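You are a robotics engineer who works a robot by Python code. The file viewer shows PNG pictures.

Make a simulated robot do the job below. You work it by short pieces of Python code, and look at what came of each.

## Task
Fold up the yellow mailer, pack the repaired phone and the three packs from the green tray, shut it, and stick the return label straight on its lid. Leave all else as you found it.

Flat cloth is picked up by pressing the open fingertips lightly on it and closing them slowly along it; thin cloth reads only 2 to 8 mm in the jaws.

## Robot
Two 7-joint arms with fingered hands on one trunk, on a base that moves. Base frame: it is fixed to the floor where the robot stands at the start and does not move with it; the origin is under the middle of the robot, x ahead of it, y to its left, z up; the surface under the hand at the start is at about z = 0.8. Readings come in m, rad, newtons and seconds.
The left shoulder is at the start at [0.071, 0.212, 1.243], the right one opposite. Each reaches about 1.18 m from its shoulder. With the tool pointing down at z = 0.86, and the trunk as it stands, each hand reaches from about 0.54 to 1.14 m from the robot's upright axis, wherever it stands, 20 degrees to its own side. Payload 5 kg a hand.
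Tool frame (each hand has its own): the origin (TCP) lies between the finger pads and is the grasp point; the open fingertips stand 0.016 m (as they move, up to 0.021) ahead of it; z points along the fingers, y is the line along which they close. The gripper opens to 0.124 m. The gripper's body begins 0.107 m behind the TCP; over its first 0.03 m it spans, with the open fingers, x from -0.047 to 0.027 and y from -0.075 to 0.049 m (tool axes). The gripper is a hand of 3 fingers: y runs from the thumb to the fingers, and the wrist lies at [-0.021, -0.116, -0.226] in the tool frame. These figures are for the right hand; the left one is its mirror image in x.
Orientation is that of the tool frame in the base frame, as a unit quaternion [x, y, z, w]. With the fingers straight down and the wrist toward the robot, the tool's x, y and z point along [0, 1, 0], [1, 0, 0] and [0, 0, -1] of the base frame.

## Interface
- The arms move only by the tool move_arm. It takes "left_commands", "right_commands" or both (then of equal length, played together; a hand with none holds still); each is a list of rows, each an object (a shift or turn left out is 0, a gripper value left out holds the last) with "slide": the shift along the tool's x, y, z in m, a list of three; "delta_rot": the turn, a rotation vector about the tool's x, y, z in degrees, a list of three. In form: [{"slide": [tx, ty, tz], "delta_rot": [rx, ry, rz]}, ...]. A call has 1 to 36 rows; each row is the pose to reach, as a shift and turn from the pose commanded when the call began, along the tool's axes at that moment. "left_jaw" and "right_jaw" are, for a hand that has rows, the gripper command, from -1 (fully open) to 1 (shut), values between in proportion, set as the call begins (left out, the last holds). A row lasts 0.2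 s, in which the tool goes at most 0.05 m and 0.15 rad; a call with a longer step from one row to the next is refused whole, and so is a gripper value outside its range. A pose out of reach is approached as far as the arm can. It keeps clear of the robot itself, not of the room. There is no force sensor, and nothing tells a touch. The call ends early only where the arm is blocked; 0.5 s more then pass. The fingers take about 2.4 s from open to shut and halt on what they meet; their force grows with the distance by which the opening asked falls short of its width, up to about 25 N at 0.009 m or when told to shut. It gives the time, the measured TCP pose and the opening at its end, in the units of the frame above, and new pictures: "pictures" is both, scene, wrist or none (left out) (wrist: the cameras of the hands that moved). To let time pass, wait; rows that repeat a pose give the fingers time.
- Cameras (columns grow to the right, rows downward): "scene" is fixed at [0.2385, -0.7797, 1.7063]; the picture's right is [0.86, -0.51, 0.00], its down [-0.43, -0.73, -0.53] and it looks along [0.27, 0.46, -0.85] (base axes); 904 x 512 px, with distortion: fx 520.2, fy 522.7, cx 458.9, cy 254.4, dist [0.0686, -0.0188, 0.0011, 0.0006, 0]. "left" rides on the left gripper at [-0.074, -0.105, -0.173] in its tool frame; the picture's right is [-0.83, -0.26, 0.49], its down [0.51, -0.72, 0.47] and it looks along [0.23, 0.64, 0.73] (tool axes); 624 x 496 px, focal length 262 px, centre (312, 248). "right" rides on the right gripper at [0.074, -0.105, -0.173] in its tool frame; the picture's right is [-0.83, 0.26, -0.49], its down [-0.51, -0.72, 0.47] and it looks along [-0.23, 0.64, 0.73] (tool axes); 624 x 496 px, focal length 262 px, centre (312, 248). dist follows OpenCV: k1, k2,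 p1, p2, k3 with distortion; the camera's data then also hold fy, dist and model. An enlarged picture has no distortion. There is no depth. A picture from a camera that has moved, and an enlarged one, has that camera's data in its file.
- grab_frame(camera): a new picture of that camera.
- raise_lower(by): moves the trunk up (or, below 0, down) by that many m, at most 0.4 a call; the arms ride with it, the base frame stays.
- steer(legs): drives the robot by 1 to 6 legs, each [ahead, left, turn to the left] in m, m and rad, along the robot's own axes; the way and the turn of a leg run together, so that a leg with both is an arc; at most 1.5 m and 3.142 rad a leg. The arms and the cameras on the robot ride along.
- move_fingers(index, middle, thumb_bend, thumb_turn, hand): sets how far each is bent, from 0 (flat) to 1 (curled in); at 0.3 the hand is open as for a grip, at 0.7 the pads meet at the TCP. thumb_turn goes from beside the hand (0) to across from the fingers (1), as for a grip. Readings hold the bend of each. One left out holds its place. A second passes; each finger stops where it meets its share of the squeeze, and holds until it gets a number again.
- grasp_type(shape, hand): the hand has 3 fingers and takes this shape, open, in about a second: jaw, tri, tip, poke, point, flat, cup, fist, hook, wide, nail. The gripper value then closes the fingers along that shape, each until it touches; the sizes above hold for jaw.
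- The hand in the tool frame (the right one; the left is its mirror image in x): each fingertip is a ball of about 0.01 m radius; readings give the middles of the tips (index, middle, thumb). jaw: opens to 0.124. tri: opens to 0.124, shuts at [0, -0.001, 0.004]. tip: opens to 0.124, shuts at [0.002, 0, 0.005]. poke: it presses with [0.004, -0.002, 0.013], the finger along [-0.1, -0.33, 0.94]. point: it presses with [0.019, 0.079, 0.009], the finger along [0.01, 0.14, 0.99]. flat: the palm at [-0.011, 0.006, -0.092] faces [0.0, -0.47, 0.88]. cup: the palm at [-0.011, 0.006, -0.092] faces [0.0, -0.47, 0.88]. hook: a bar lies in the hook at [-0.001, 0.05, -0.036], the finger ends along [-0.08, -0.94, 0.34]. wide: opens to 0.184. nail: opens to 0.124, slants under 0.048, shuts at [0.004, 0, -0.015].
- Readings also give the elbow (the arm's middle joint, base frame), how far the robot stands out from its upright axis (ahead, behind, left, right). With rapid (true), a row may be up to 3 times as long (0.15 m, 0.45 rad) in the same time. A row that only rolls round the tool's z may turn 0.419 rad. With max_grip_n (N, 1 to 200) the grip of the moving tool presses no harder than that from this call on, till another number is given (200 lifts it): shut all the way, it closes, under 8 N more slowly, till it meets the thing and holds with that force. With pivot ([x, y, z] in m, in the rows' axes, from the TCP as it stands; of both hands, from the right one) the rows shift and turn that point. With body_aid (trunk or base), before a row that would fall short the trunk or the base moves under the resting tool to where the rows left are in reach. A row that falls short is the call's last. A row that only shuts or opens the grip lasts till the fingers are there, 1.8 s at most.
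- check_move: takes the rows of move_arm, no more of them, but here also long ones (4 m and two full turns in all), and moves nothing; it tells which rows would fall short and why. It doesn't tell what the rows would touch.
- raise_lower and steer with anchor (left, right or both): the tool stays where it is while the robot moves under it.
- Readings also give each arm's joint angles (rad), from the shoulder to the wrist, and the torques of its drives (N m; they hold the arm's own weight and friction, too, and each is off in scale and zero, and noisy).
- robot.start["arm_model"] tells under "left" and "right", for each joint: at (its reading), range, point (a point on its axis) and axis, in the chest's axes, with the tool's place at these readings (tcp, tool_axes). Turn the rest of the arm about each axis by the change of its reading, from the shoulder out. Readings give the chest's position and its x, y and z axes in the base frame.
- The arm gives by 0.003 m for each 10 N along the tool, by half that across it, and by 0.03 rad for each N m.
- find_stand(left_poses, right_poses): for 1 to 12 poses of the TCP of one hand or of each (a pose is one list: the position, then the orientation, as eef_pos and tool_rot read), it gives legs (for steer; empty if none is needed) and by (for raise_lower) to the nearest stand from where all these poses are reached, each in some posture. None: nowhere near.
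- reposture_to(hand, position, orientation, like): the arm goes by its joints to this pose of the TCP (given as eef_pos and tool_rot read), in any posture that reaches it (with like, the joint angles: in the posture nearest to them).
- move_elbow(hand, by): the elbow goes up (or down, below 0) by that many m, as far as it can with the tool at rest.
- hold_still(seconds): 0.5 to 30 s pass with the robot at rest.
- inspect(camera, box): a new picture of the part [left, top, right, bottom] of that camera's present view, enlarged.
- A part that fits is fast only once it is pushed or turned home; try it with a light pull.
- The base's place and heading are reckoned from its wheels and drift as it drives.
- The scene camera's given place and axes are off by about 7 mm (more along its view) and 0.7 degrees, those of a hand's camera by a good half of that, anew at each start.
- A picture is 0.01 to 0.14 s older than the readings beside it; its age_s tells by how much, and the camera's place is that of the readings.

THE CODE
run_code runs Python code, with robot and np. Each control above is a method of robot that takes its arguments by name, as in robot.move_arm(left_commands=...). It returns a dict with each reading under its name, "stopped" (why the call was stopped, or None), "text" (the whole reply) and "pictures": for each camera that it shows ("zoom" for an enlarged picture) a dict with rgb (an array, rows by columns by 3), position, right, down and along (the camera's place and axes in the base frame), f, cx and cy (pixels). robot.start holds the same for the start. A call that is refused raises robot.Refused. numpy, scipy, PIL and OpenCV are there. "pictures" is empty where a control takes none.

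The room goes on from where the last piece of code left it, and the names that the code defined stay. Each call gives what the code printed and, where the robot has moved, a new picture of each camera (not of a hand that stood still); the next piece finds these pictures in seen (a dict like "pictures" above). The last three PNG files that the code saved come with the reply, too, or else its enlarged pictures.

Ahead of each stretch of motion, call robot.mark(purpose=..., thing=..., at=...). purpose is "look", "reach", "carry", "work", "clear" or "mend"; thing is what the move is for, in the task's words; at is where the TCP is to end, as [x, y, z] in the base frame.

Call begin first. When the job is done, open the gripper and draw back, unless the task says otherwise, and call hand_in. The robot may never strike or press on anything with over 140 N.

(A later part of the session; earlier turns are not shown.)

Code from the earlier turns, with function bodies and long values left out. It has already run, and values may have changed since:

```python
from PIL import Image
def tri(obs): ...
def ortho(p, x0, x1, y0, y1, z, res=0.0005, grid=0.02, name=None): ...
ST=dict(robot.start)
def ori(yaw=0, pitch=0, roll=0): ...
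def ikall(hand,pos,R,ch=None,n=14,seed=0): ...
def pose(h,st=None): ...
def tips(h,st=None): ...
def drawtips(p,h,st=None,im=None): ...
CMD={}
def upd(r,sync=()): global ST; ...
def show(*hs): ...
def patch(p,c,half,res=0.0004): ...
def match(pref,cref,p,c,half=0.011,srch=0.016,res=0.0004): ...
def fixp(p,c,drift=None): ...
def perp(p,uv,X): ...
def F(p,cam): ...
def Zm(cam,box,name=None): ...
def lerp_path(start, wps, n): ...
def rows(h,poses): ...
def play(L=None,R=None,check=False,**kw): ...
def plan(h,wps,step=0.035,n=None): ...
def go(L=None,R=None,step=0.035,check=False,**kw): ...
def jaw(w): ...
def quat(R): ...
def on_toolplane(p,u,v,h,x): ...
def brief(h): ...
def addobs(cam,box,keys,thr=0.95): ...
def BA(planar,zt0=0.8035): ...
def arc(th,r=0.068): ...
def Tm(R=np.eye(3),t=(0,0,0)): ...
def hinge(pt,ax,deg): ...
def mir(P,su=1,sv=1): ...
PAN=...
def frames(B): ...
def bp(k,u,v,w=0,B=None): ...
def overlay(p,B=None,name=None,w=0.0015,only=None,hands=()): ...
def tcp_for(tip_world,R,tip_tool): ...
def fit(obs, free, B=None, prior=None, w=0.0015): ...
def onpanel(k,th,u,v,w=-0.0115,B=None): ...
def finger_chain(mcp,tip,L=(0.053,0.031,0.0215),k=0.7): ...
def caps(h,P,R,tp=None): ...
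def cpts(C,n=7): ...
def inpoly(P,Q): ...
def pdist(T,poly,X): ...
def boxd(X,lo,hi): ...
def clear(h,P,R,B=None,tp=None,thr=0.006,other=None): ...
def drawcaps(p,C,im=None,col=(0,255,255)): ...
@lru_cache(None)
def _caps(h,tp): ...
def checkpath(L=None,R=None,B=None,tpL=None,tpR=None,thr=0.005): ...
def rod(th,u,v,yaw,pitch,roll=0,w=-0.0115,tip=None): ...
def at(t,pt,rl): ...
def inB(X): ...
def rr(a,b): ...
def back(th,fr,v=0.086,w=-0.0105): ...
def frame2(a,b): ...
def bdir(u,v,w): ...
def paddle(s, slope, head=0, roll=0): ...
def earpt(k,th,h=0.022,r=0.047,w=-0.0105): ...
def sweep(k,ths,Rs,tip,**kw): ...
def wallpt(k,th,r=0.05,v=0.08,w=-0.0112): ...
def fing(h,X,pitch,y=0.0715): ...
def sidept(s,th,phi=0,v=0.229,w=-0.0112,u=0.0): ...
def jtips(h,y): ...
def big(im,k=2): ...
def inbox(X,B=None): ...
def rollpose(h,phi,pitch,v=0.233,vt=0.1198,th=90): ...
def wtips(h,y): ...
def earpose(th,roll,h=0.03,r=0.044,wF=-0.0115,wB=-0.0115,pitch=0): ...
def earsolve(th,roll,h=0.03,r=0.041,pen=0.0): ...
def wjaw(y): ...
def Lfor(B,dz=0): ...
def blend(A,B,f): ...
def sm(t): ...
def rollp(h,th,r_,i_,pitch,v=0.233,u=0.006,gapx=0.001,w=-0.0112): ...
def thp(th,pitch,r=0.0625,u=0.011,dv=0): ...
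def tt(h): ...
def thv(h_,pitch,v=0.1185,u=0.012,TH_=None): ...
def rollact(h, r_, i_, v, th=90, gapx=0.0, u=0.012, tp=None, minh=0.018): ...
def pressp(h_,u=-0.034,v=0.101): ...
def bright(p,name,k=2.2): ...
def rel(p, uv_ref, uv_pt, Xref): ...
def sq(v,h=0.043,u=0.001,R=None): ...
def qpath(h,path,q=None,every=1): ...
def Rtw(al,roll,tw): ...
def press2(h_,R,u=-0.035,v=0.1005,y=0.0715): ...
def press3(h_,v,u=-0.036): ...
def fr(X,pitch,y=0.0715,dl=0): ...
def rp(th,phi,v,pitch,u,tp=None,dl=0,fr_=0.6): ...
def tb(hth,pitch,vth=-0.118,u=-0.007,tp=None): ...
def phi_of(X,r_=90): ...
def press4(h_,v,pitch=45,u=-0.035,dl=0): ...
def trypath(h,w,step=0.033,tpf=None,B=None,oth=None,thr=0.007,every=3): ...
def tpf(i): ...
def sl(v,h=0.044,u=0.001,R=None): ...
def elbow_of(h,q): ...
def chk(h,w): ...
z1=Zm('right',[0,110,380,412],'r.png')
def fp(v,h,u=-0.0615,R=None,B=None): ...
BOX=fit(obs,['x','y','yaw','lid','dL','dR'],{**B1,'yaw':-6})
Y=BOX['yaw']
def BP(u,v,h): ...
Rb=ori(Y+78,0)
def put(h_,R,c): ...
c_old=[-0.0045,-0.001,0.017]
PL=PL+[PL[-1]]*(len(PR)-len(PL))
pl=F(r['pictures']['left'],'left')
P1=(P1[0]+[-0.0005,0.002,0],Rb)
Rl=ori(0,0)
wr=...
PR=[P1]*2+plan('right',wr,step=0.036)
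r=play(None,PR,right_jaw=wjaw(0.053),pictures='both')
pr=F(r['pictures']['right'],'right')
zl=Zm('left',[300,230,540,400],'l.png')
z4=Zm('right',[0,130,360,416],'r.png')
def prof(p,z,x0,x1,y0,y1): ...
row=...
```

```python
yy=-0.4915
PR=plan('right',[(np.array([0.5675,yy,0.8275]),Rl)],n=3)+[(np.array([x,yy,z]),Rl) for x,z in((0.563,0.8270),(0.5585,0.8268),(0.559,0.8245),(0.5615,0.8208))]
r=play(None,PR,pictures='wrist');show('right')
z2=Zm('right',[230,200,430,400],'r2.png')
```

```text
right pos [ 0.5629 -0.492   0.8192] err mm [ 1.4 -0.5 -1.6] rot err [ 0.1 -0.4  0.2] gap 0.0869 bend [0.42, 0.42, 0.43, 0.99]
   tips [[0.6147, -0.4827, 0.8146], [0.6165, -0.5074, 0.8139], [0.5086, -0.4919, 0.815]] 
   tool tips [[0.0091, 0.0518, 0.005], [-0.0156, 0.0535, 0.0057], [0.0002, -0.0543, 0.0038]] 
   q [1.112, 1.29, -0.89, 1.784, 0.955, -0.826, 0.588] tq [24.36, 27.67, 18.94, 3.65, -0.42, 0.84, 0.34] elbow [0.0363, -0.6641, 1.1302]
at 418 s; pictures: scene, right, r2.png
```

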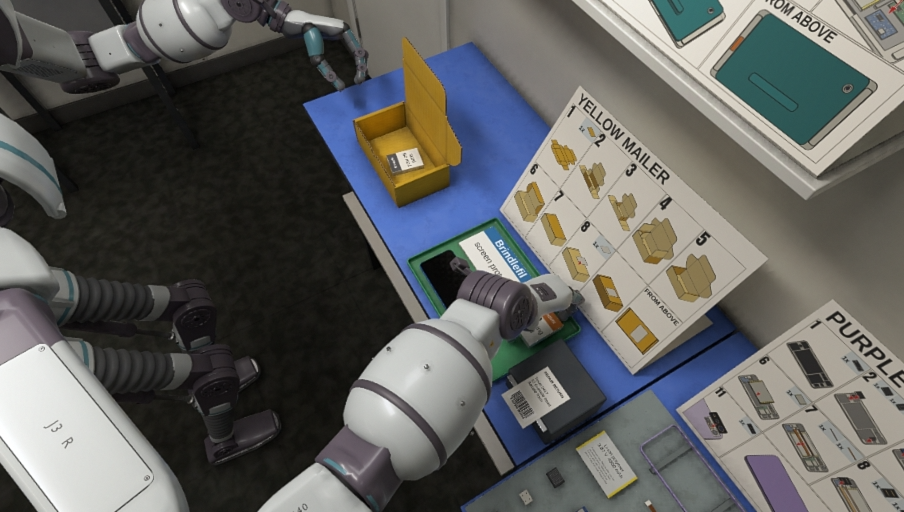

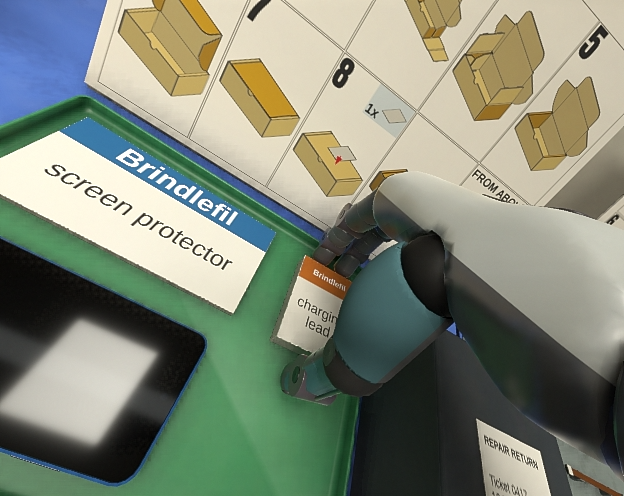

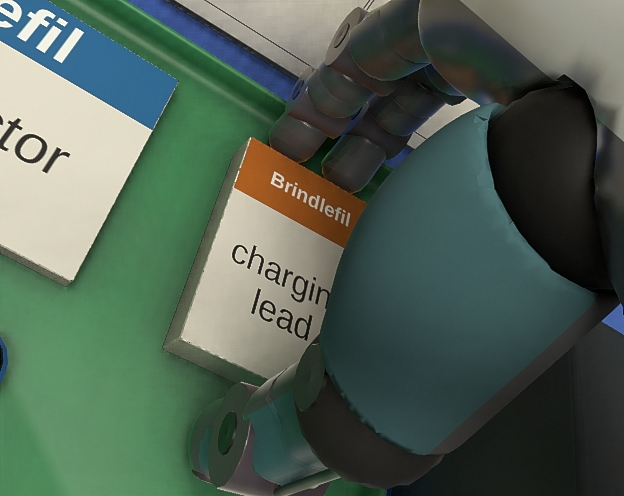

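```python
r=play(None,[(np.array([0.5625,yy,0.8208]),Rl)]*3,right_jaw=wjaw(0.038),max_grip_n=8,pictures='wrist');show('right')
z2=Zm('right',[230,200,430,400],'r2.png')
zs=Zm('scene',[330,30,480,215],'s.png')
P,R=pose('right')
```

```text
right pos [ 0.5636 -0.4914  0.8196] err mm [ 1.1  0.1 -1.2] rot err [ 0.2 -0.2  0.2] gap 0.0708 bend [0.47, 0.47, 0.47, 0.99]
   tips [[0.6082, -0.482, 0.8151], [0.6082, -0.5074, 0.8155], [0.5162, -0.4911, 0.8155]] 
   tool tips [[0.0093, 0.0446, 0.0047], [-0.0161, 0.0445, 0.0042], [0.0004, -0.0474, 0.0039]] 
   q [1.114, 1.286, -0.888, 1.78, 0.955, -0.827, 0.585] tq [26.1, 26.96, 19.81, 4.73, -0.52, 0.95, 0.31] elbow [0.0383, -0.6615, 1.1256]
at 419 s; pictures: scene, right, r2.png, s.png
```

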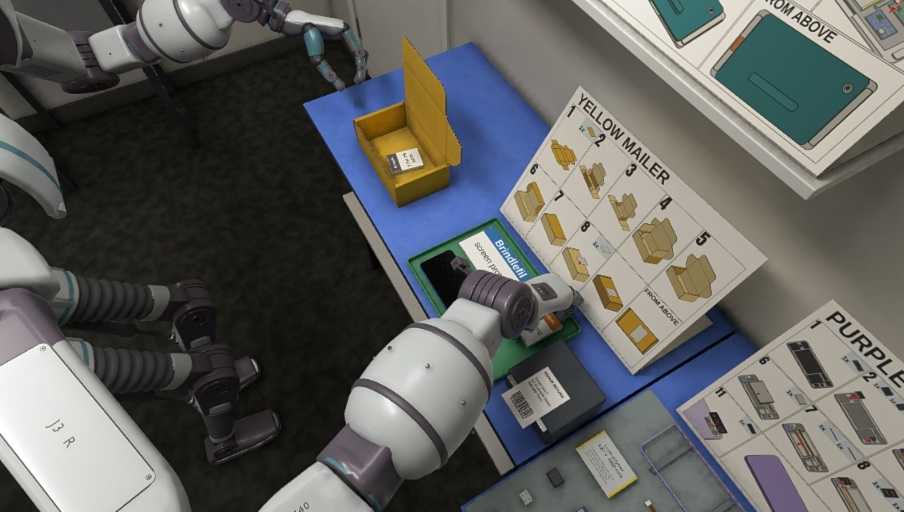

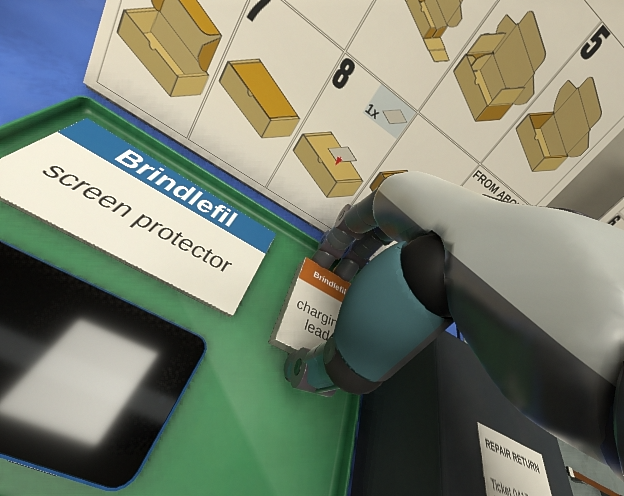

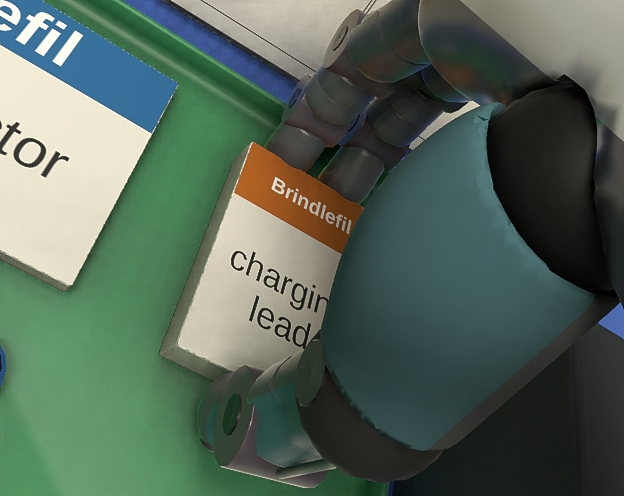

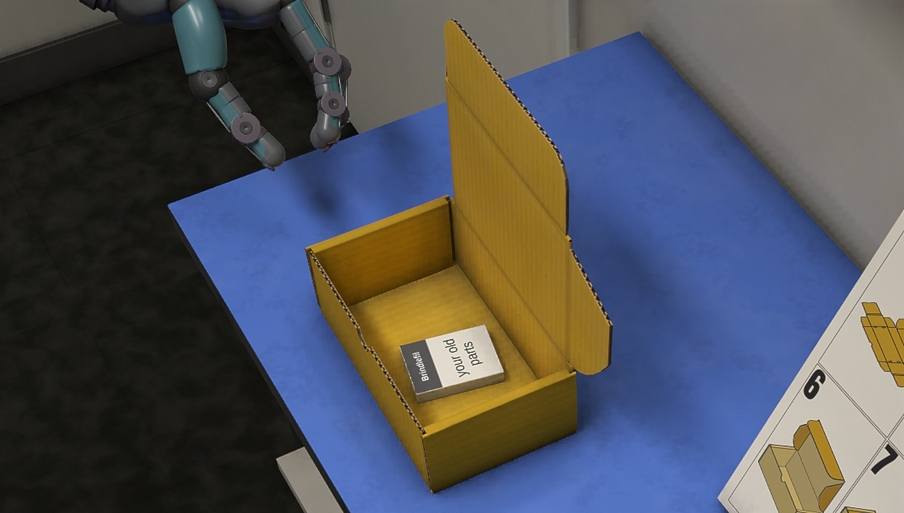

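```python
o=-0.0015
obs=[(zl,'oL',-0.063,0.1775,190,349,o),(zl,'oL',-0.063,0.1065,121,417,o),(zl,'oR',-0.063,-0.1775,588,316,o),(zl,'oR',-0.063,-0.1065,486,372,o),(zl,'oL',0.063,0.1775,97,97,o),(zl,'oL',0.063,0.1065,56,177,o),(zl,'oR',0.063,-0.1775,432,114,o),
(zs,'oR',-0.063,-0.1065,432,492,o),(zs,'oR',0.063,-0.1065,578,432,o),(zs,'oR',-0.063,-0.1775,423,438,o),(zs,'oR',0.063,-0.1775,577,373,o),(zs,'oL',-0.063,0.1775,306,248,o),(zs,'oL',0.063,0.1775,448,195,o),(zs,'dR',0.2215,-0.156,611,323,0)]
BOX=fit(obs,['x','y','yaw','dR'],BOX);Y=BOX['yaw']
C=[]
for a,b in(((220,193),(485,324)),((303,206),(504,370)),((347,323),(416,394)),((254,311),(400,345))):
    X,e=tri([(zl,*a),(zs,*b)]);C.append(inbox(X)[0]);print(C[-1].round(4),e)
C=np.mean(C,0);print(C)
Rb=ori(Y+80,0);c_lead=[-0.0035,-0.0013,0.0168]
def put(h_,R,c,u=0,v=0): return (tcp_for(BP(u,v,h_),R,c),R)
p=CMD['right'][0]
wr=[(p+[-0.004,0.003,0.05],Rl),(np.array([0.54,-0.38,0.91]),ori(18)),(np.array([0.515,-0.20,0.93]),ori(52)),(BP(-0.01,-0.08,0.125),ori(Y+73)),put(0.092,Rb,c_lead),put(0.05,Rb,c_lead),put(0.022,Rb,c_lead)]
PR=plan('right',wr,step=0.036);print(len(PR));checkpath(None,PR,thr=0.008)
```

```text
{'x': 0.5308, 'y': -0.0149, 'yaw': -1.5072, 'dR': -0.1052} res mm [2.3 1.3 1.2 3.6 3.4 1.3 1.  2.1 0.4 1.9 1.2 1.4 2.  2.3]
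[0.045  0.0167 0.0129] [0.0002, 0.0002]
[ 0.0356 -0.0361  0.0142] [0.0004, 0.0004]
[-0.0351 -0.0237  0.0131] [0.0002, 0.0002]
[-0.0251  0.0291  0.013 ] [0.0002, 0.0002]
[ 0.0051 -0.0035  0.0133]
18
at 419 s; pictures: none, as the robot has not moved
```

```python
wr=[(p+[-0.004,0.003,0.05],Rl),(np.array([0.54,-0.38,0.91]),ori(18)),(np.array([0.515,-0.20,0.93]),ori(52)),(BP(-0.01,-0.08,0.125),ori(Y+73)),put(0.092,Rb,c_lead,0.001),put(0.05,Rb,c_lead,0.002),put(0.024,Rb,c_lead,0.002)]
P1=put(0.0142,Rb,c_lead,0.002)
PR=plan('right',wr,step=0.036)+[P1]
robot.mark(purpose='carry',thing='"charging lead" pack into the yellow mailer',at=P1[0].tolist())
r=play(None,PR,pictures='wrist');show('right');print(inbox(tips('right')).round(4))
zl=Zm('left',[300,230,540,400],'l.png')
```

```text
right pos [ 0.5297 -0.0131  0.8324] err mm [ 0.1 -0.1 -0.6] rot err [ 0.5 -0.  -0.2] gap 0.0707 bend [0.47, 0.47, 0.47, 1.0]
   tips [[0.5296, 0.0325, 0.8281], [0.5545, 0.0272, 0.8285], [0.5197, -0.0594, 0.8281]] 
   tool tips [[0.0093, 0.0446, 0.0047], [-0.0161, 0.0445, 0.0042], [0.0004, -0.0474, 0.0039]] 
   q [1.375, 0.646, -1.08, 1.778, 1.346, -1.117, -0.45] tq [38.06, 5.8, 17.88, 9.26, 0.61, 1.11, 0.3] elbow [0.2487, -0.4745, 1.0106]
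[[-0.0024  0.0474  0.0261]
 [ 0.0226  0.0428  0.0265]
 [-0.0099 -0.0447  0.0261]]
at 423 s; pictures: scene, right, l.png
```

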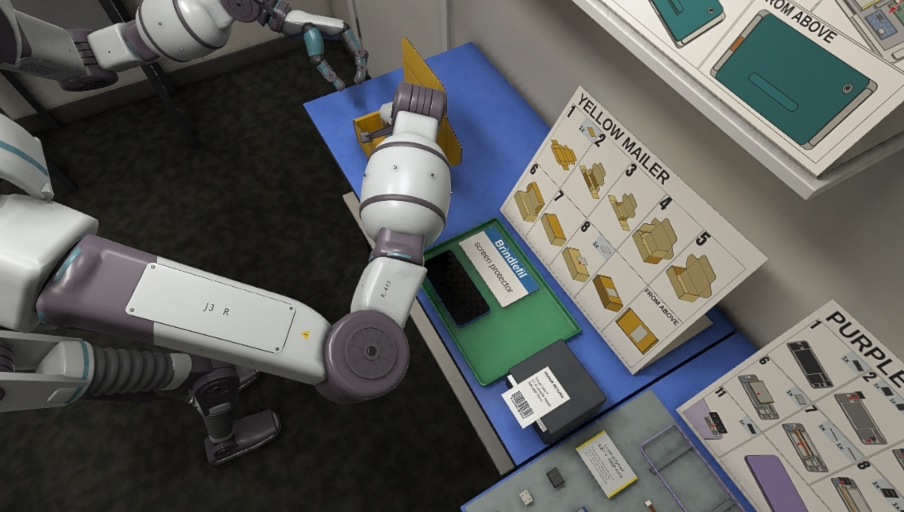

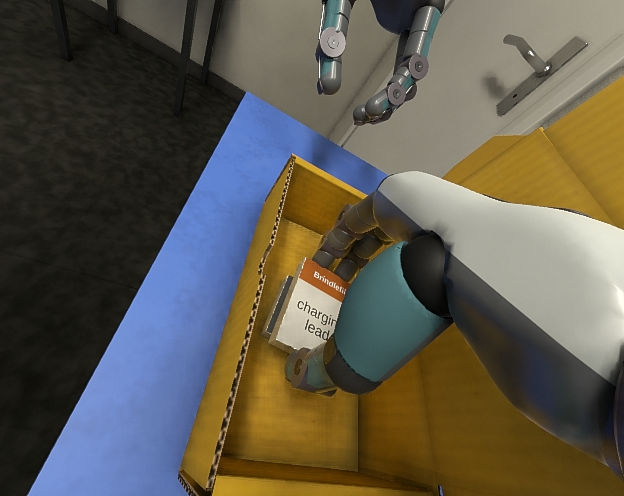

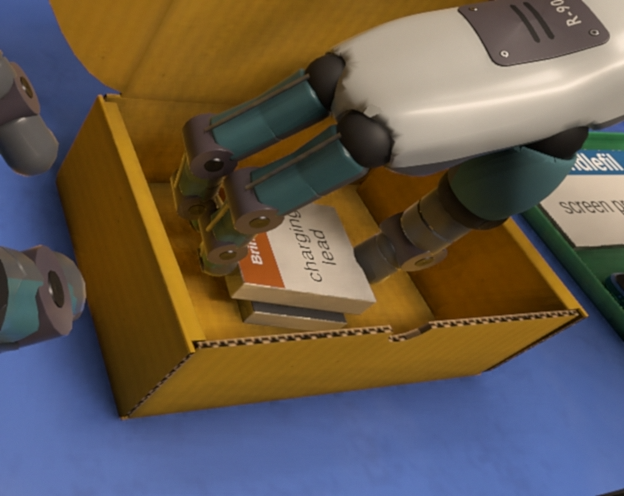

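```python
Bn={**BOX,'lid':-25}
for name,y in(('phone hold',0.0445),('phone rel',0.0475),('prot hold',0.049),('prot rel',0.052)):
    for ht in(0.040,0.046,0.052,0.058,0.064):
        best=None
        for pit in(-6,-3,0,3,6):
            for du in np.arange(-0.008,0.0061,0.001):
                R=ori(Y,pit);P=tcp_for(bp('base',du,0,ht),R,[0,0,0.0045])
                X,rr,nm=cpts(caps('right',P,R,jtips('right',y)));T=frames(Bn)
                dF=(pdist(T['F'],PAN['F'][3],X)-rr).min();dB=(pdist(T['B'],PAN['B'][3],X)-rr).min()
                m=min(dF,dB)
                if best is None or m>best[0]:
                    best=(round(m*1000,1),pit,round(du,3),round((pdist(frames(BOX)['lid'],PAN['lid'][3],X)-rr).min()*1000,1))
        print(name,ht,best)
```

```text
phone hold 0.04 (np.float64(-7.9), 6, np.float64(0.006), np.float64(-7.8))
phone hold 0.046 (np.float64(-7.2), 6, np.float64(0.006), np.float64(-7.7))
phone hold 0.052 (np.float64(-4.4), 6, np.float64(0.006), np.float64(-7.4))
phone hold 0.058 (np.float64(0.1), -3, np.float64(-0.004), np.float64(-4.2))
phone hold 0.064 (np.float64(0.3), -6, np.float64(-0.008), np.float64(-2.5))
phone rel 0.04 (np.float64(-9.9), 6, np.float64(0.006), np.float64(-9.5))
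phone rel 0.046 (np.float64(-8.5), 6, np.float64(0.006), np.float64(-9.7))
phone rel 0.052 (np.float64(-6.5), 6, np.float64(0.006), np.float64(-9.4))
phone rel 0.058 (np.float64(-5.1), 6, np.float64(0.006), np.float64(-9.1))
phone rel 0.064 (np.float64(0.4), -6, np.float64(-0.005), np.float64(-6.4))
prot hold 0.04 (np.float64(-11.1), 6, np.float64(0.006), np.float64(-10.6))
prot hold 0.046 (np.float64(-9.1), 6, np.float64(0.006), np.float64(-10.9))
prot hold 0.052 (np.float64(-7.5), 6, np.float64(0.006), np.float64(-10.5))
prot hold 0.058 (np.float64(-6.4), 6, np.float64(0.006), np.float64(-10.2))
prot hold 0.064 (np.float64(-5.1), 6, np.float64(0.006), np.float64(-9.9))
prot rel 0.04 (np.float64(-13.0), 6, np.float64(0.006), np.float64(-12.4))
prot rel 0.046 (np.float64(-11.0), 6, np.float64(0.006), np.float64(-12.8))
prot rel 0.052 (np.float64(-9.9), 6, np.float64(0.006), np.float64(-12.5))
prot rel 0.058 (np.float64(-8.7), 6, np.float64(0.006), np.float64(-12.1))
prot rel 0.064 (np.float64(-8.0), 6, np.float64(0.006), np.float64(-11.8))
at 423 s; pictures: none, as the robot has not moved
```

```python
for name,y in(('phone hold',0.0445),('phone rel',0.0475),('prot hold',0.049),('prot rel',0.052)):
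    for ht in(0.040,0.046,0.052,0.058,0.064):
        res=[]
        for pit in(-6,-3,0,3,6):
            best=None
            for du in np.arange(-0.010,0.0061,0.001):
                R=ori(Y,pit);P=tcp_for(bp('base',du,0,ht),R,[0,0,0.0045])
                X,rr,nm=cpts(caps('right',P,R,jtips('right',y)));T=frames(Bn)
                dF=(pdist(T['F'],PAN['F'][3],X)-rr).min();dB=(pdist(T['B'],PAN['B'][3],X)-rr).min()
                m=float(min(dF,dB))*1000
                if best is None or m>best[0]:
                    best=(round(m,1),pit,int(round(du*1000)),round(float((pdist(frames(BOX)['lid'],PAN['lid'][3],X)-rr).min()*1000),1))
            res.append(best)
        print(name,ht,res)
```

```text
phone hold 0.04 [(-4.0, -6, -5, -6.8), (-3.7, -3, -3, -6.2), (-3.9, 0, -2, -4.5), (-4.6, 3, 1, -4.6), (-5.1, 6, 3, -4.8)]
phone hold 0.046 [(-2.8, -6, -5, -6.5), (-2.7, -3, -4, -4.9), (-2.4, 0, -2, -4.2), (-3.0, 3, -1, -2.3), (-3.4, 6, 1, -2.7)]
phone hold 0.052 [(-1.6, -6, -5, -6.1), (-1.2, -3, -4, -4.6), (-1.5, 0, -3, -2.8), (-0.9, 3, -1, -2.0), (-0.7, 6, 2, -3.4)]
phone hold 0.058 [(-0.4, -6, -5, -5.8), (0.1, -3, -4, -4.2), (1.2, 0, -2, -3.5), (1.6, 3, 0, -2.7), (1.9, 6, 1, -2.1)]
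phone hold 0.064 [(2.5, -6, -5, -5.5), (3.3, -3, -3, -4.9), (3.1, 0, -1, -4.2), (3.6, 3, 0, -2.3), (3.7, 6, 1, -1.8)]
phone rel 0.04 [(-6.0, -6, -5, -7.7), (-5.4, -3, -3, -7.2), (-5.6, 0, -1, -6.4), (-6.2, 3, 1, -6.2), (-6.9, 6, 3, -6.6)]
phone rel 0.046 [(-5.0, -6, -5, -7.4), (-4.8, -3, -3, -6.8), (-4.6, 0, -2, -5.1), (-5.1, 3, -1, -4.1), (-4.7, 6, 1, -4.7)]
phone rel 0.052 [(-4.0, -6, -5, -7.1), (-4.0, -3, -4, -5.5), (-3.5, 0, -2, -4.8), (-2.8, 3, 0, -4.8), (-2.7, 6, 1, -4.4)]
phone rel 0.058 [(-2.3, -6, -5, -6.7), (-1.9, -3, -3, -6.2), (-1.2, 0, -1, -5.4), (-0.6, 3, 0, -4.5), (-0.7, 6, 1, -4.1)]
phone rel 0.064 [(0.4, -6, -5, -6.4), (0.9, -3, -3, -5.8), (0.9, 0, -1, -5.1), (1.1, 3, 0, -4.1), (1.2, 6, 1, -3.7)]
prot hold 0.04 [(-7.3, -6, -5, -8.5), (-6.5, -3, -3, -7.9), (-6.7, 0, -1, -7.1), (-7.3, 3, 0, -6.3), (-8.1, 6, 3, -7.6)]
prot hold 0.046 [(-6.2, -6, -5, -8.1), (-5.9, -3, -3, -7.6), (-5.9, 0, -2, -5.8), (-6.2, 3, -1, -5.3), (-5.8, 6, 1, -5.9)]
prot hold 0.052 [(-5.4, -6, -4, -8.8), (-5.3, -3, -3, -7.2), (-4.5, 0, -2, -5.5), (-3.5, 3, 0, -6.0), (-3.8, 6, 2, -6.5)]
prot hold 0.058 [(-3.4, -6, -5, -7.5), (-3.2, -3, -3, -6.9), (-2.4, 0, -1, -6.1), (-1.9, 3, 0, -5.6), (-2.0, 6, 1, -5.2)]
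prot hold 0.064 [(-0.4, -6, -5, -7.1), (-0.2, -3, -3, -6.6), (-0.4, 0, -1, -5.8), (-0.1, 3, 0, -5.3), (-0.1, 6, 1, -4.9)]
prot rel 0.04 [(-8.8, -6, -4, -10.4), (-8.6, -3, -3, -8.8), (-8.5, 0, -1, -8.4), (-8.9, 3, 0, -8.1), (-10.0, 6, 3, -9.5)]
prot rel 0.046 [(-7.9, -6, -4, -10.1), (-8.0, -3, -3, -8.5), (-8.0, 0, -2, -7.3), (-8.0, 3, -1, -7.3), (-7.3, 6, 2, -8.8)]
prot rel 0.052 [(-7.5, -6, -4, -9.7), (-7.3, -3, -3, -8.1), (-6.7, 0, -2, -7.2), (-5.9, 3, 0, -7.9), (-5.9, 6, 2, -8.5)]
prot rel 0.058 [(-5.2, -6, -5, -8.4), (-5.0, -3, -2, -8.8), (-4.8, 0, -1, -7.9), (-4.6, 3, 0, -7.6), (-4.4, 6, 1, -7.1)]
prot rel 0.064 [(-1.8, -6, -5, -8.1), (-2.3, -3, -3, -7.5), (-3.0, 0, -1, -7.6), (-3.0, 3, 0, -7.3), (-3.0, 6, 1, -6.8)]
at 423 s; pictures: none, as the robot has not moved
```

```python
Rp=ori(0,0)
wr=[(P1[0]+[-0.005,0,0.065],Rb),(BP(-0.022,-0.05,0.122),ori(Y+70)),(np.array([0.485,-0.20,0.92]),ori(35)),(np.array([0.477,-0.32,0.885]),ori(6)),(np.array([0.477,-0.347,0.848]),Rp)]
PR=[P1]*2+plan('right',wr,step=0.036)
print(len(PR));checkpath(None,PR,tpR=jtips('right',0.053),thr=0.007)
robot.mark(purpose='reach',thing='repaired phone in the green tray',at=[0.477,-0.347,0.8195])
r=play(None,PR,right_jaw=wjaw(0.053),pictures='wrist')
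show('right')
pr=F(r['pictures']['right'],'right')
zl=Zm('left',[300,230,540,400],'l.png');z2=Zm('right',[170,150,450,430],'r2.png')
a=ortho(z2,0.405,0.645,-0.37,-0.25,0.811,res=0.00025,grid=0.01);Image.fromarray(a).save('o.png')
```

```text
17
right pos [ 0.4788 -0.3464  0.8475] err mm [ 1.8  0.6 -0.5] rot err [ 0.2 -0.4  0. ] gap 0.0848 bend [0.43, 0.43, 0.43, 0.99]
   tips [[0.5308, -0.3381, 0.843], [0.5313, -0.3623, 0.842], [0.4248, -0.3454, 0.8428]] 
   tool tips [[0.0083, 0.052, 0.0049], [-0.0159, 0.0525, 0.0058], [0.001, -0.054, 0.0043]] 
   q [1.07, 1.283, -0.899, 2.168, 0.696, -1.059, 0.972] tq [22.29, 24.73, 18.6, 6.34, -0.93, 0.67, 0.33] elbow [0.0313, -0.6613, 1.1214]
at 428 s; pictures: scene, right, l.png, r2.png, o.png
```

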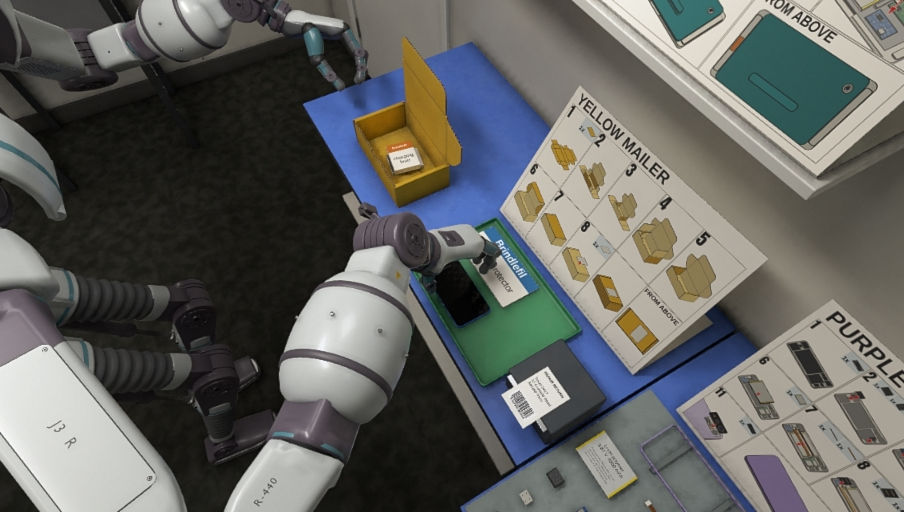

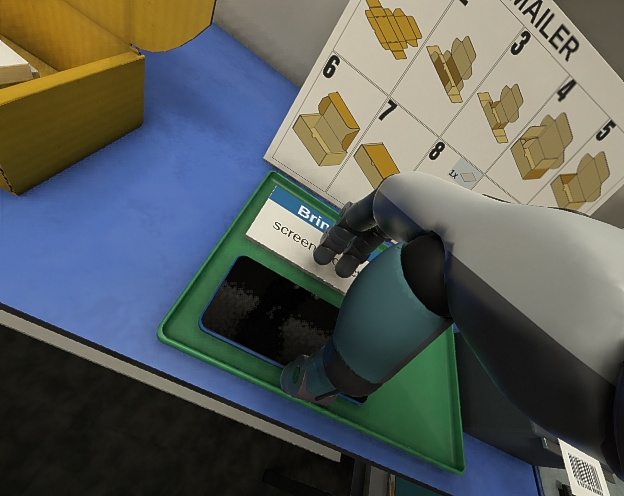

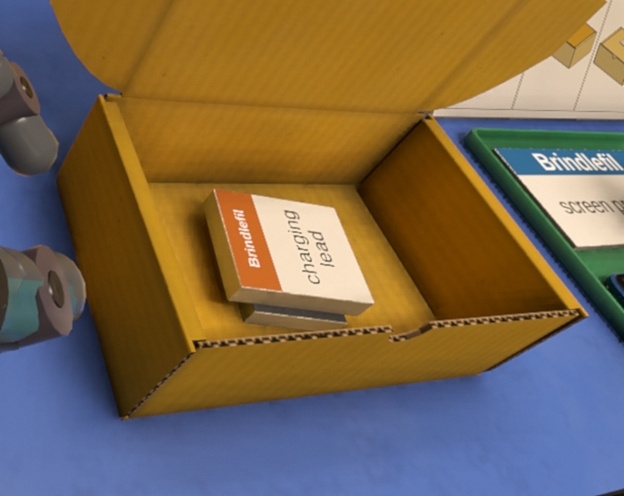

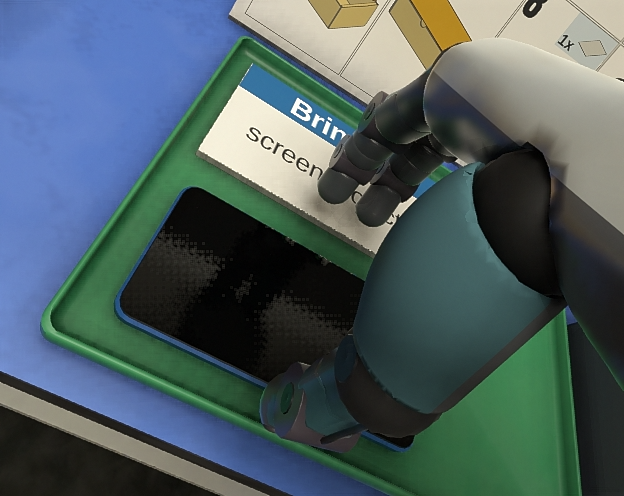

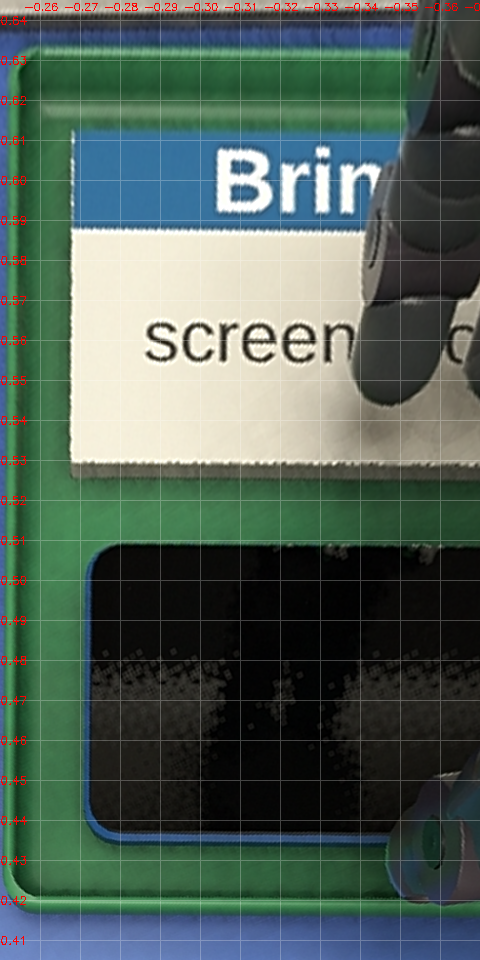

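```python
yy=-0.347
PR=[(np.array([x,yy,z]),Rp) for x,z in((0.4765,0.838),(0.4765,0.830),(0.4765,0.8248),(0.479,0.8243),(0.4812,0.8243),(0.480,0.8228),(0.4775,0.8208))]
r=play(None,PR,right_jaw=wjaw(0.0462),pictures='wrist');show('right')
z2=Zm('right',[170,150,450,430],'r2.png')
a=ortho(z2,0.405,0.645,-0.37,-0.25,0.811,res=0.00025,grid=0.01);Image.fromarray(a).save('o.png')
```

```text
right pos [ 0.4794 -0.3476  0.8217] err mm [ 1.9 -0.6  0.9] rot err [ 0.2 -0.4  0. ] gap 0.0714 bend [0.47, 0.47, 0.47, 1.0]
   tips [[0.5244, -0.3383, 0.817], [0.5249, -0.3634, 0.8174], [0.4323, -0.3469, 0.818]] 
   tool tips [[0.0093, 0.045, 0.0051], [-0.0158, 0.0455, 0.0046], [0.0007, -0.0471, 0.0034]] 
   q [1.037, 1.264, -0.909, 2.138, 0.653, -1.03, 0.979] tq [22.23, 22.97, 17.37, 6.96, -0.86, 0.75, 0.32] elbow [0.0331, -0.6574, 1.1118]
at 430 s; pictures: scene, right, r2.png, o.png
```

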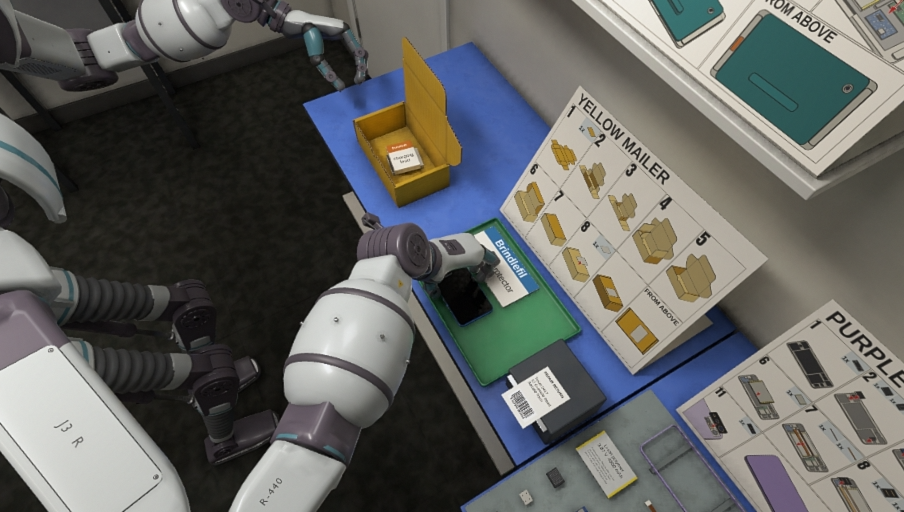

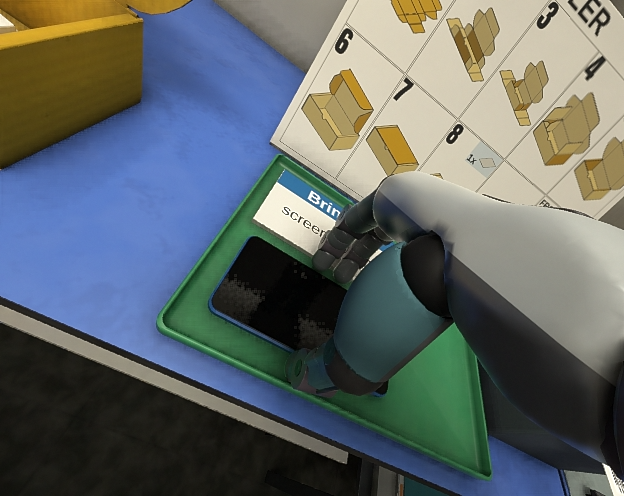

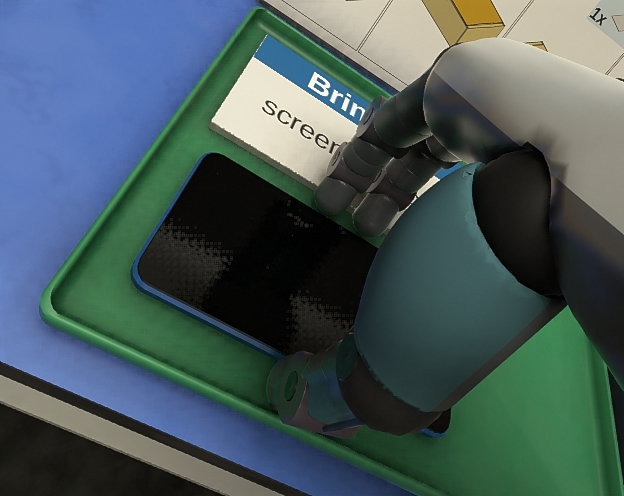

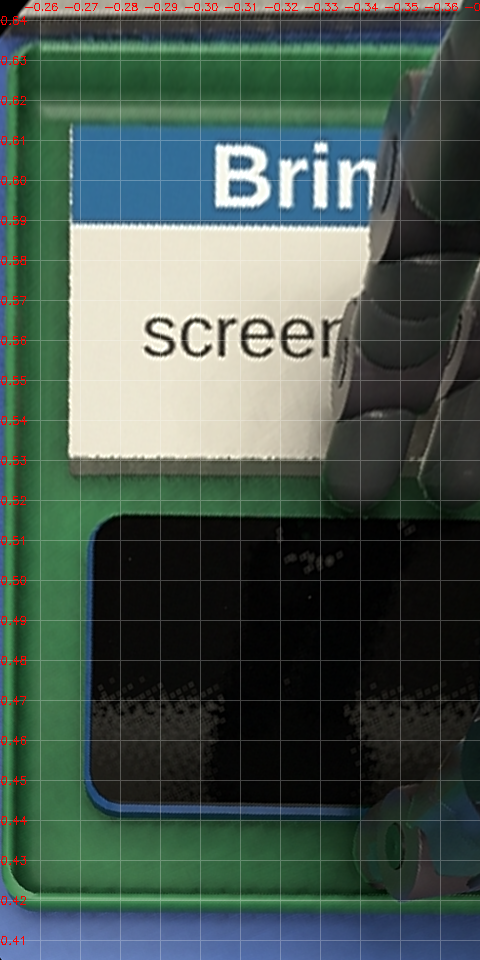

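```python
r=play(None,[(np.array([0.4787,yy,0.8195]),Rp),(np.array([0.4787,yy,0.8183]),Rp)]);show('right')
r=play(None,[(np.array([0.4783,yy,0.8186]),Rp)]*4,right_jaw=wjaw(0.034),max_grip_n=13,pictures='wrist');show('right')
z2=Zm('right',[170,150,450,430],'r2.png')
a=ortho(z2,0.405,0.645,-0.37,-0.25,0.811,res=0.00025,grid=0.01);Image.fromarray(a).save('o.png')
```

```text
right pos [ 0.4808 -0.3471  0.8202] err mm [ 2.1 -0.1  1.9] rot err [ 0.2 -0.4  0. ] gap 0.07 bend [0.48, 0.48, 0.47, 1.0]
   tips [[0.5247, -0.3377, 0.8159], [0.5251, -0.363, 0.816], [0.4337, -0.3464, 0.8165]] 
   tool tips [[0.0094, 0.0439, 0.0047], [-0.0159, 0.0443, 0.0044], [0.0007, -0.0471, 0.0034]] 
   q [1.035, 1.262, -0.909, 2.135, 0.651, -1.026, 0.977] tq [21.77, 23.44, 15.81, 5.83, -0.84, 0.43, 0.2] elbow [0.0363, -0.6602, 1.1108]
right pos [ 0.481  -0.347   0.8205] err mm [2.7 0.  1.9] rot err [ 0.2 -0.4  0. ] gap 0.0689 bend [0.48, 0.48, 0.47, 1.0]
   tips [[0.5249, -0.3376, 0.8162], [0.5254, -0.3634, 0.8156], [0.4353, -0.3467, 0.8163]] 
   tool tips [[0.0094, 0.0439, 0.0047], [-0.0164, 0.0444, 0.0051], [0.0003, -0.0457, 0.0039]] 
   q [1.037, 1.262, -0.909, 2.135, 0.653, -1.026, 0.977] tq [20.11, 23.93, 16.27, 6.04, -0.51, 0.36, 0.21] elbow [0.0363, -0.6602, 1.1108]
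at 432 s; pictures: scene, r2.png, o.png
```

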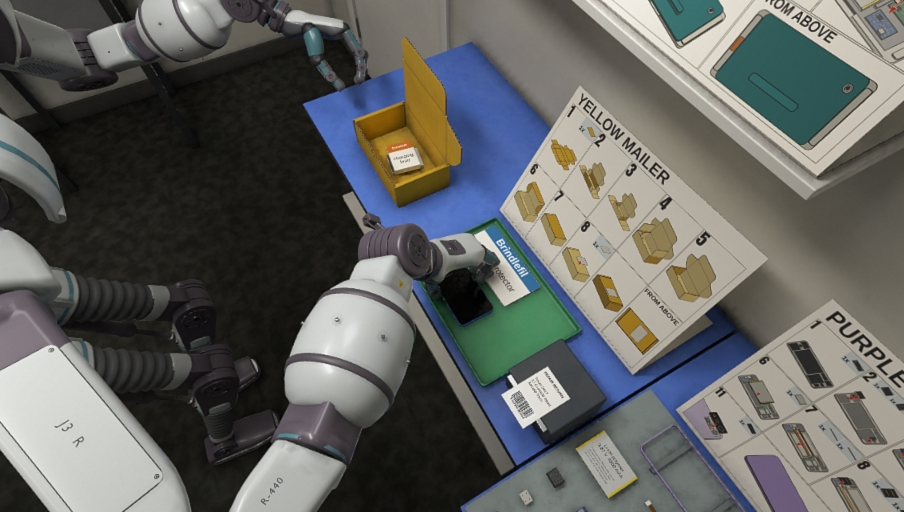

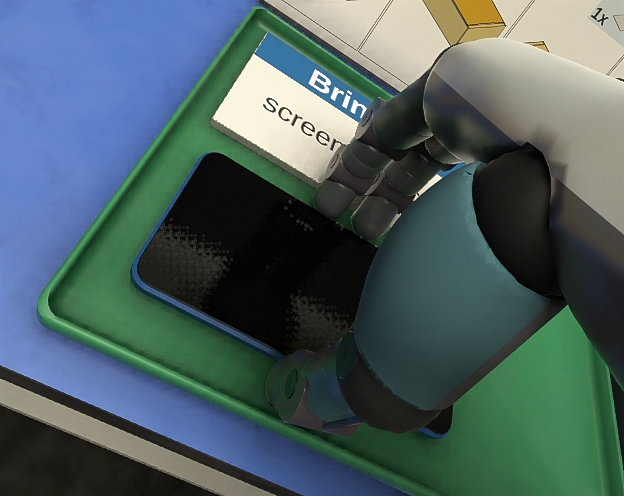

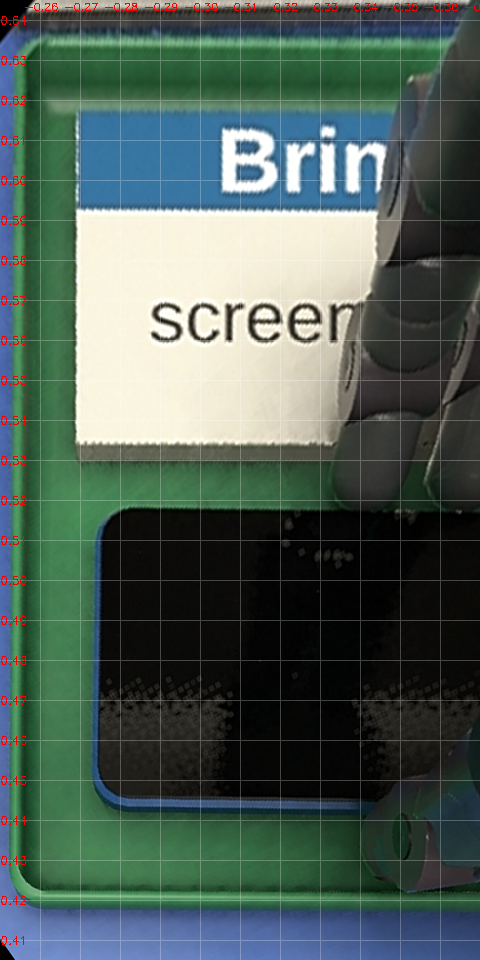

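```python
robot.mark(purpose='carry',thing='repaired phone into the yellow mailer',at=BP(0,0,0.063).tolist())
p=np.array([0.4785,yy,0.8186])
r=play(None,[(p,Rp),(p+[0,0,0.003],Rp),(p+[0,0,0.009],Rp),(p+[0,0,0.018],Rp),(p+[0,0,0.028],Rp)],pictures='wrist');show('right')
z2=Zm('right',[170,150,450,430],'r2.png');zp=Zm('left',[500,270,624,400],'p.png')
```

```text
right pos [ 0.478  -0.3487  0.8462] err mm [-0.5 -1.7 -0.4] rot err [ 0.2 -0.4  0. ] gap 0.0501 bend [0.54, 0.54, 0.53, 1.0]
   tips [[0.5125, -0.3403, 0.8408], [0.5127, -0.3632, 0.8412], [0.4416, -0.3488, 0.8414]] 
   tool tips [[0.0084, 0.0345, 0.0057], [-0.0145, 0.0347, 0.0052], [-0.0001, -0.0364, 0.0045]] 
   q [1.059, 1.283, -0.885, 2.162, 0.7, -1.058, 0.963] tq [22.68, 23.87, 17.71, 6.49, -0.86, 0.68, 0.29] elbow [0.0325, -0.6674, 1.1233]
at 434 s; pictures: scene, right, r2.png, p.png
```

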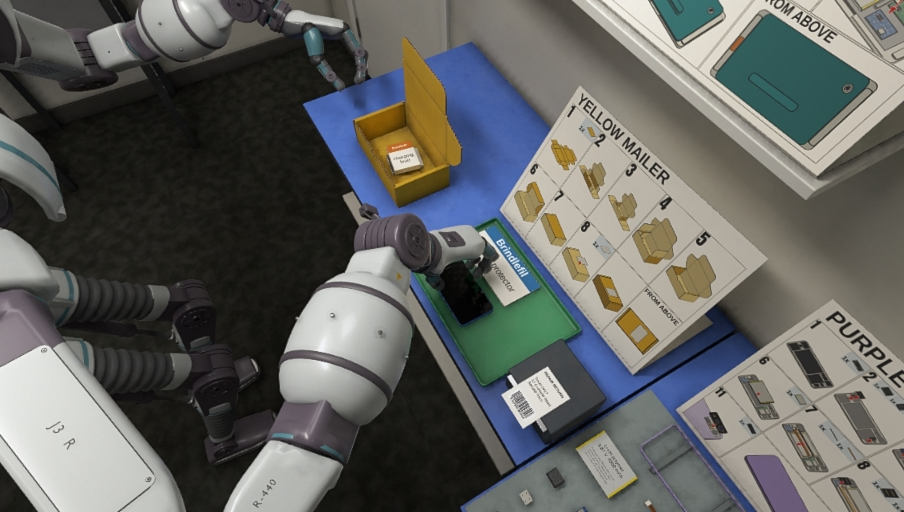

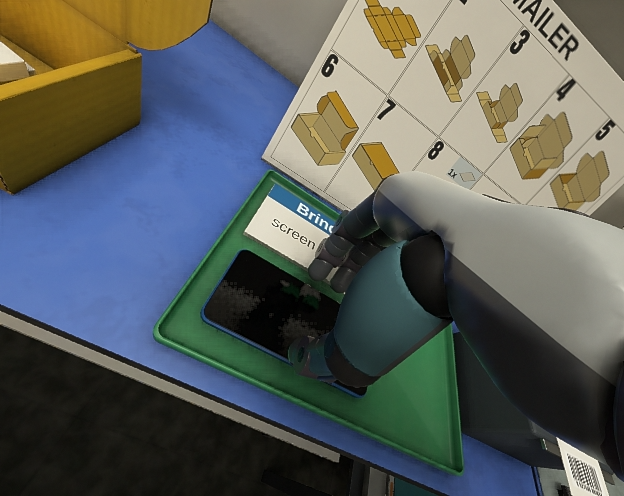

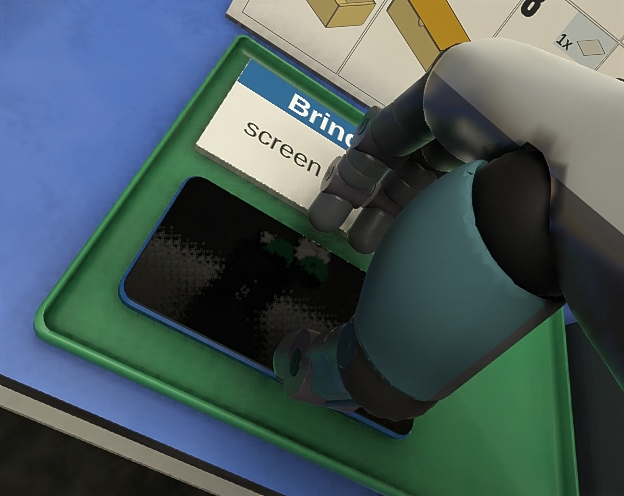

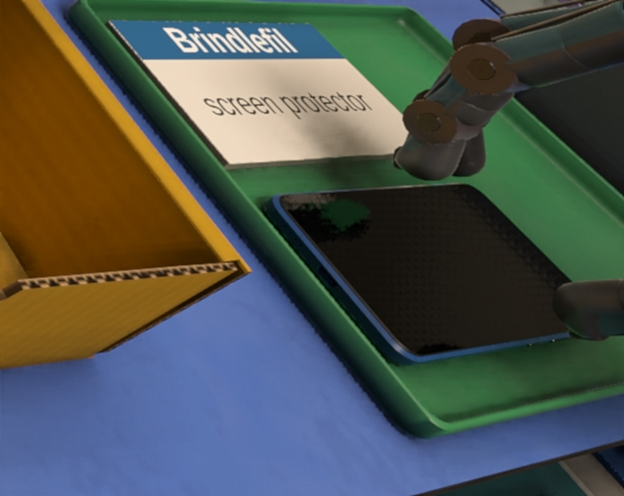

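```python
a=ortho(z2,0.405,0.645,-0.37,-0.25,0.811,res=0.00025,grid=0.01);Image.fromarray(a).save('o.png')
zq=Zm('left',[505,305,585,370],'p.png')
zs=Zm('scene',[430,270,540,340],'s.png')
```

```text
at 434 s; pictures: o.png, p.png, s.png
```

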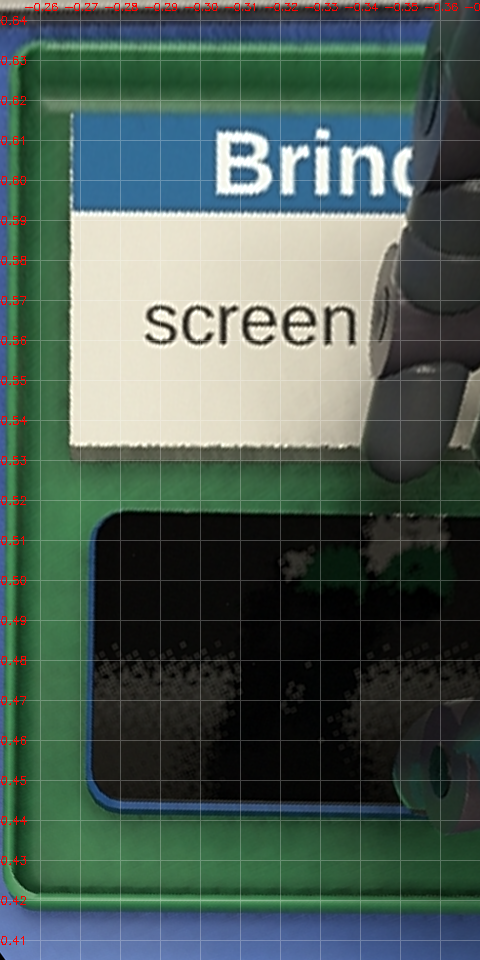

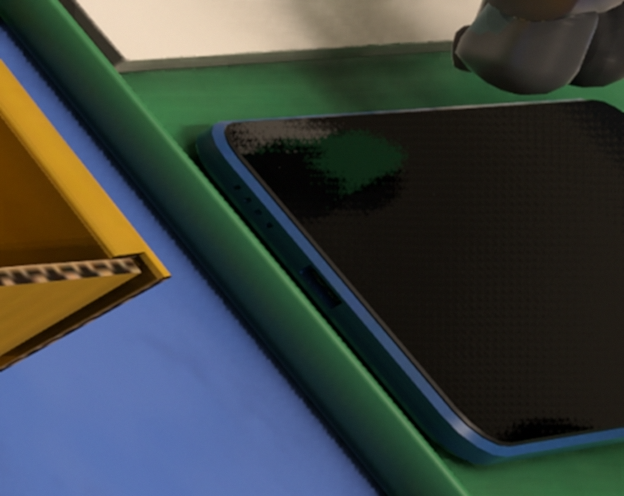

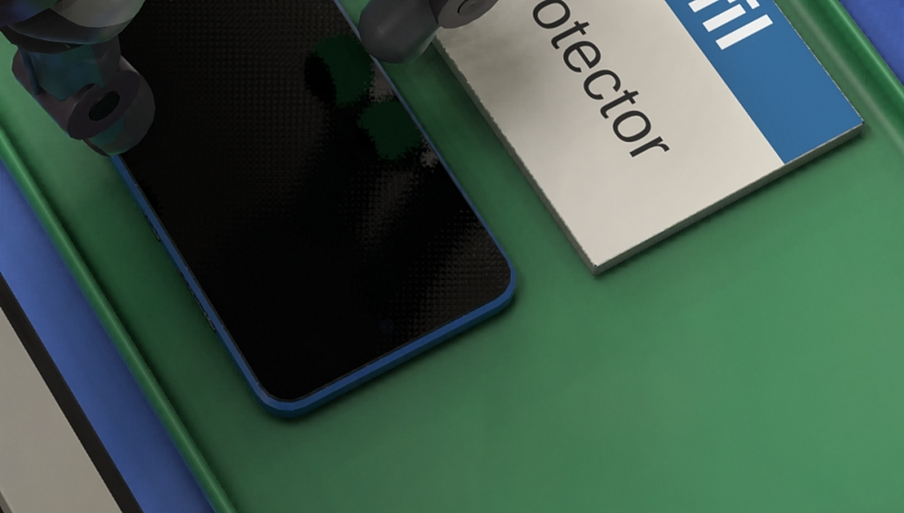

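```python
robot.mark(purpose='mend',thing='repaired phone (grip it anew, deeper)',at=[0.480,yy,0.818])
PR=[(np.array([x,yy,z]),Rp) for x,z in((0.4778,0.843),(0.4778,0.836),(0.4778,0.828),(0.4778,0.8225),(0.4810,0.8215),(0.4815,0.8205),(0.4795,0.8190),(0.4790,0.8178))]
r=play(None,PR,right_jaw=wjaw(0.048),pictures='wrist');show('right')
z2=Zm('right',[170,150,450,430],'r2.png')
a=ortho(z2,0.405,0.645,-0.37,-0.25,0.811,res=0.00025,grid=0.01);Image.fromarray(a).save('o.png')
```

```text
right pos [ 0.4804 -0.3468  0.8198] err mm [1.4 0.2 2. ] rot err [ 0.2 -0.2  0. ] gap 0.0751 bend [0.46, 0.46, 0.46, 0.99]
   tips [[0.5273, -0.3381, 0.8146], [0.5275, -0.3629, 0.8149], [0.432, -0.3469, 0.8152]] 
   tool tips [[0.0087, 0.0469, 0.0054], [-0.0161, 0.0471, 0.005], [-0.0001, -0.0484, 0.0044]] 
   q [1.026, 1.257, -0.897, 2.133, 0.653, -1.031, 0.972] tq [18.66, 23.68, 13.71, 7.06, -0.35, 0.29, 0.2] elbow [0.0319, -0.6589, 1.1093]
at 436 s; pictures: scene, right, r2.png, o.png
```

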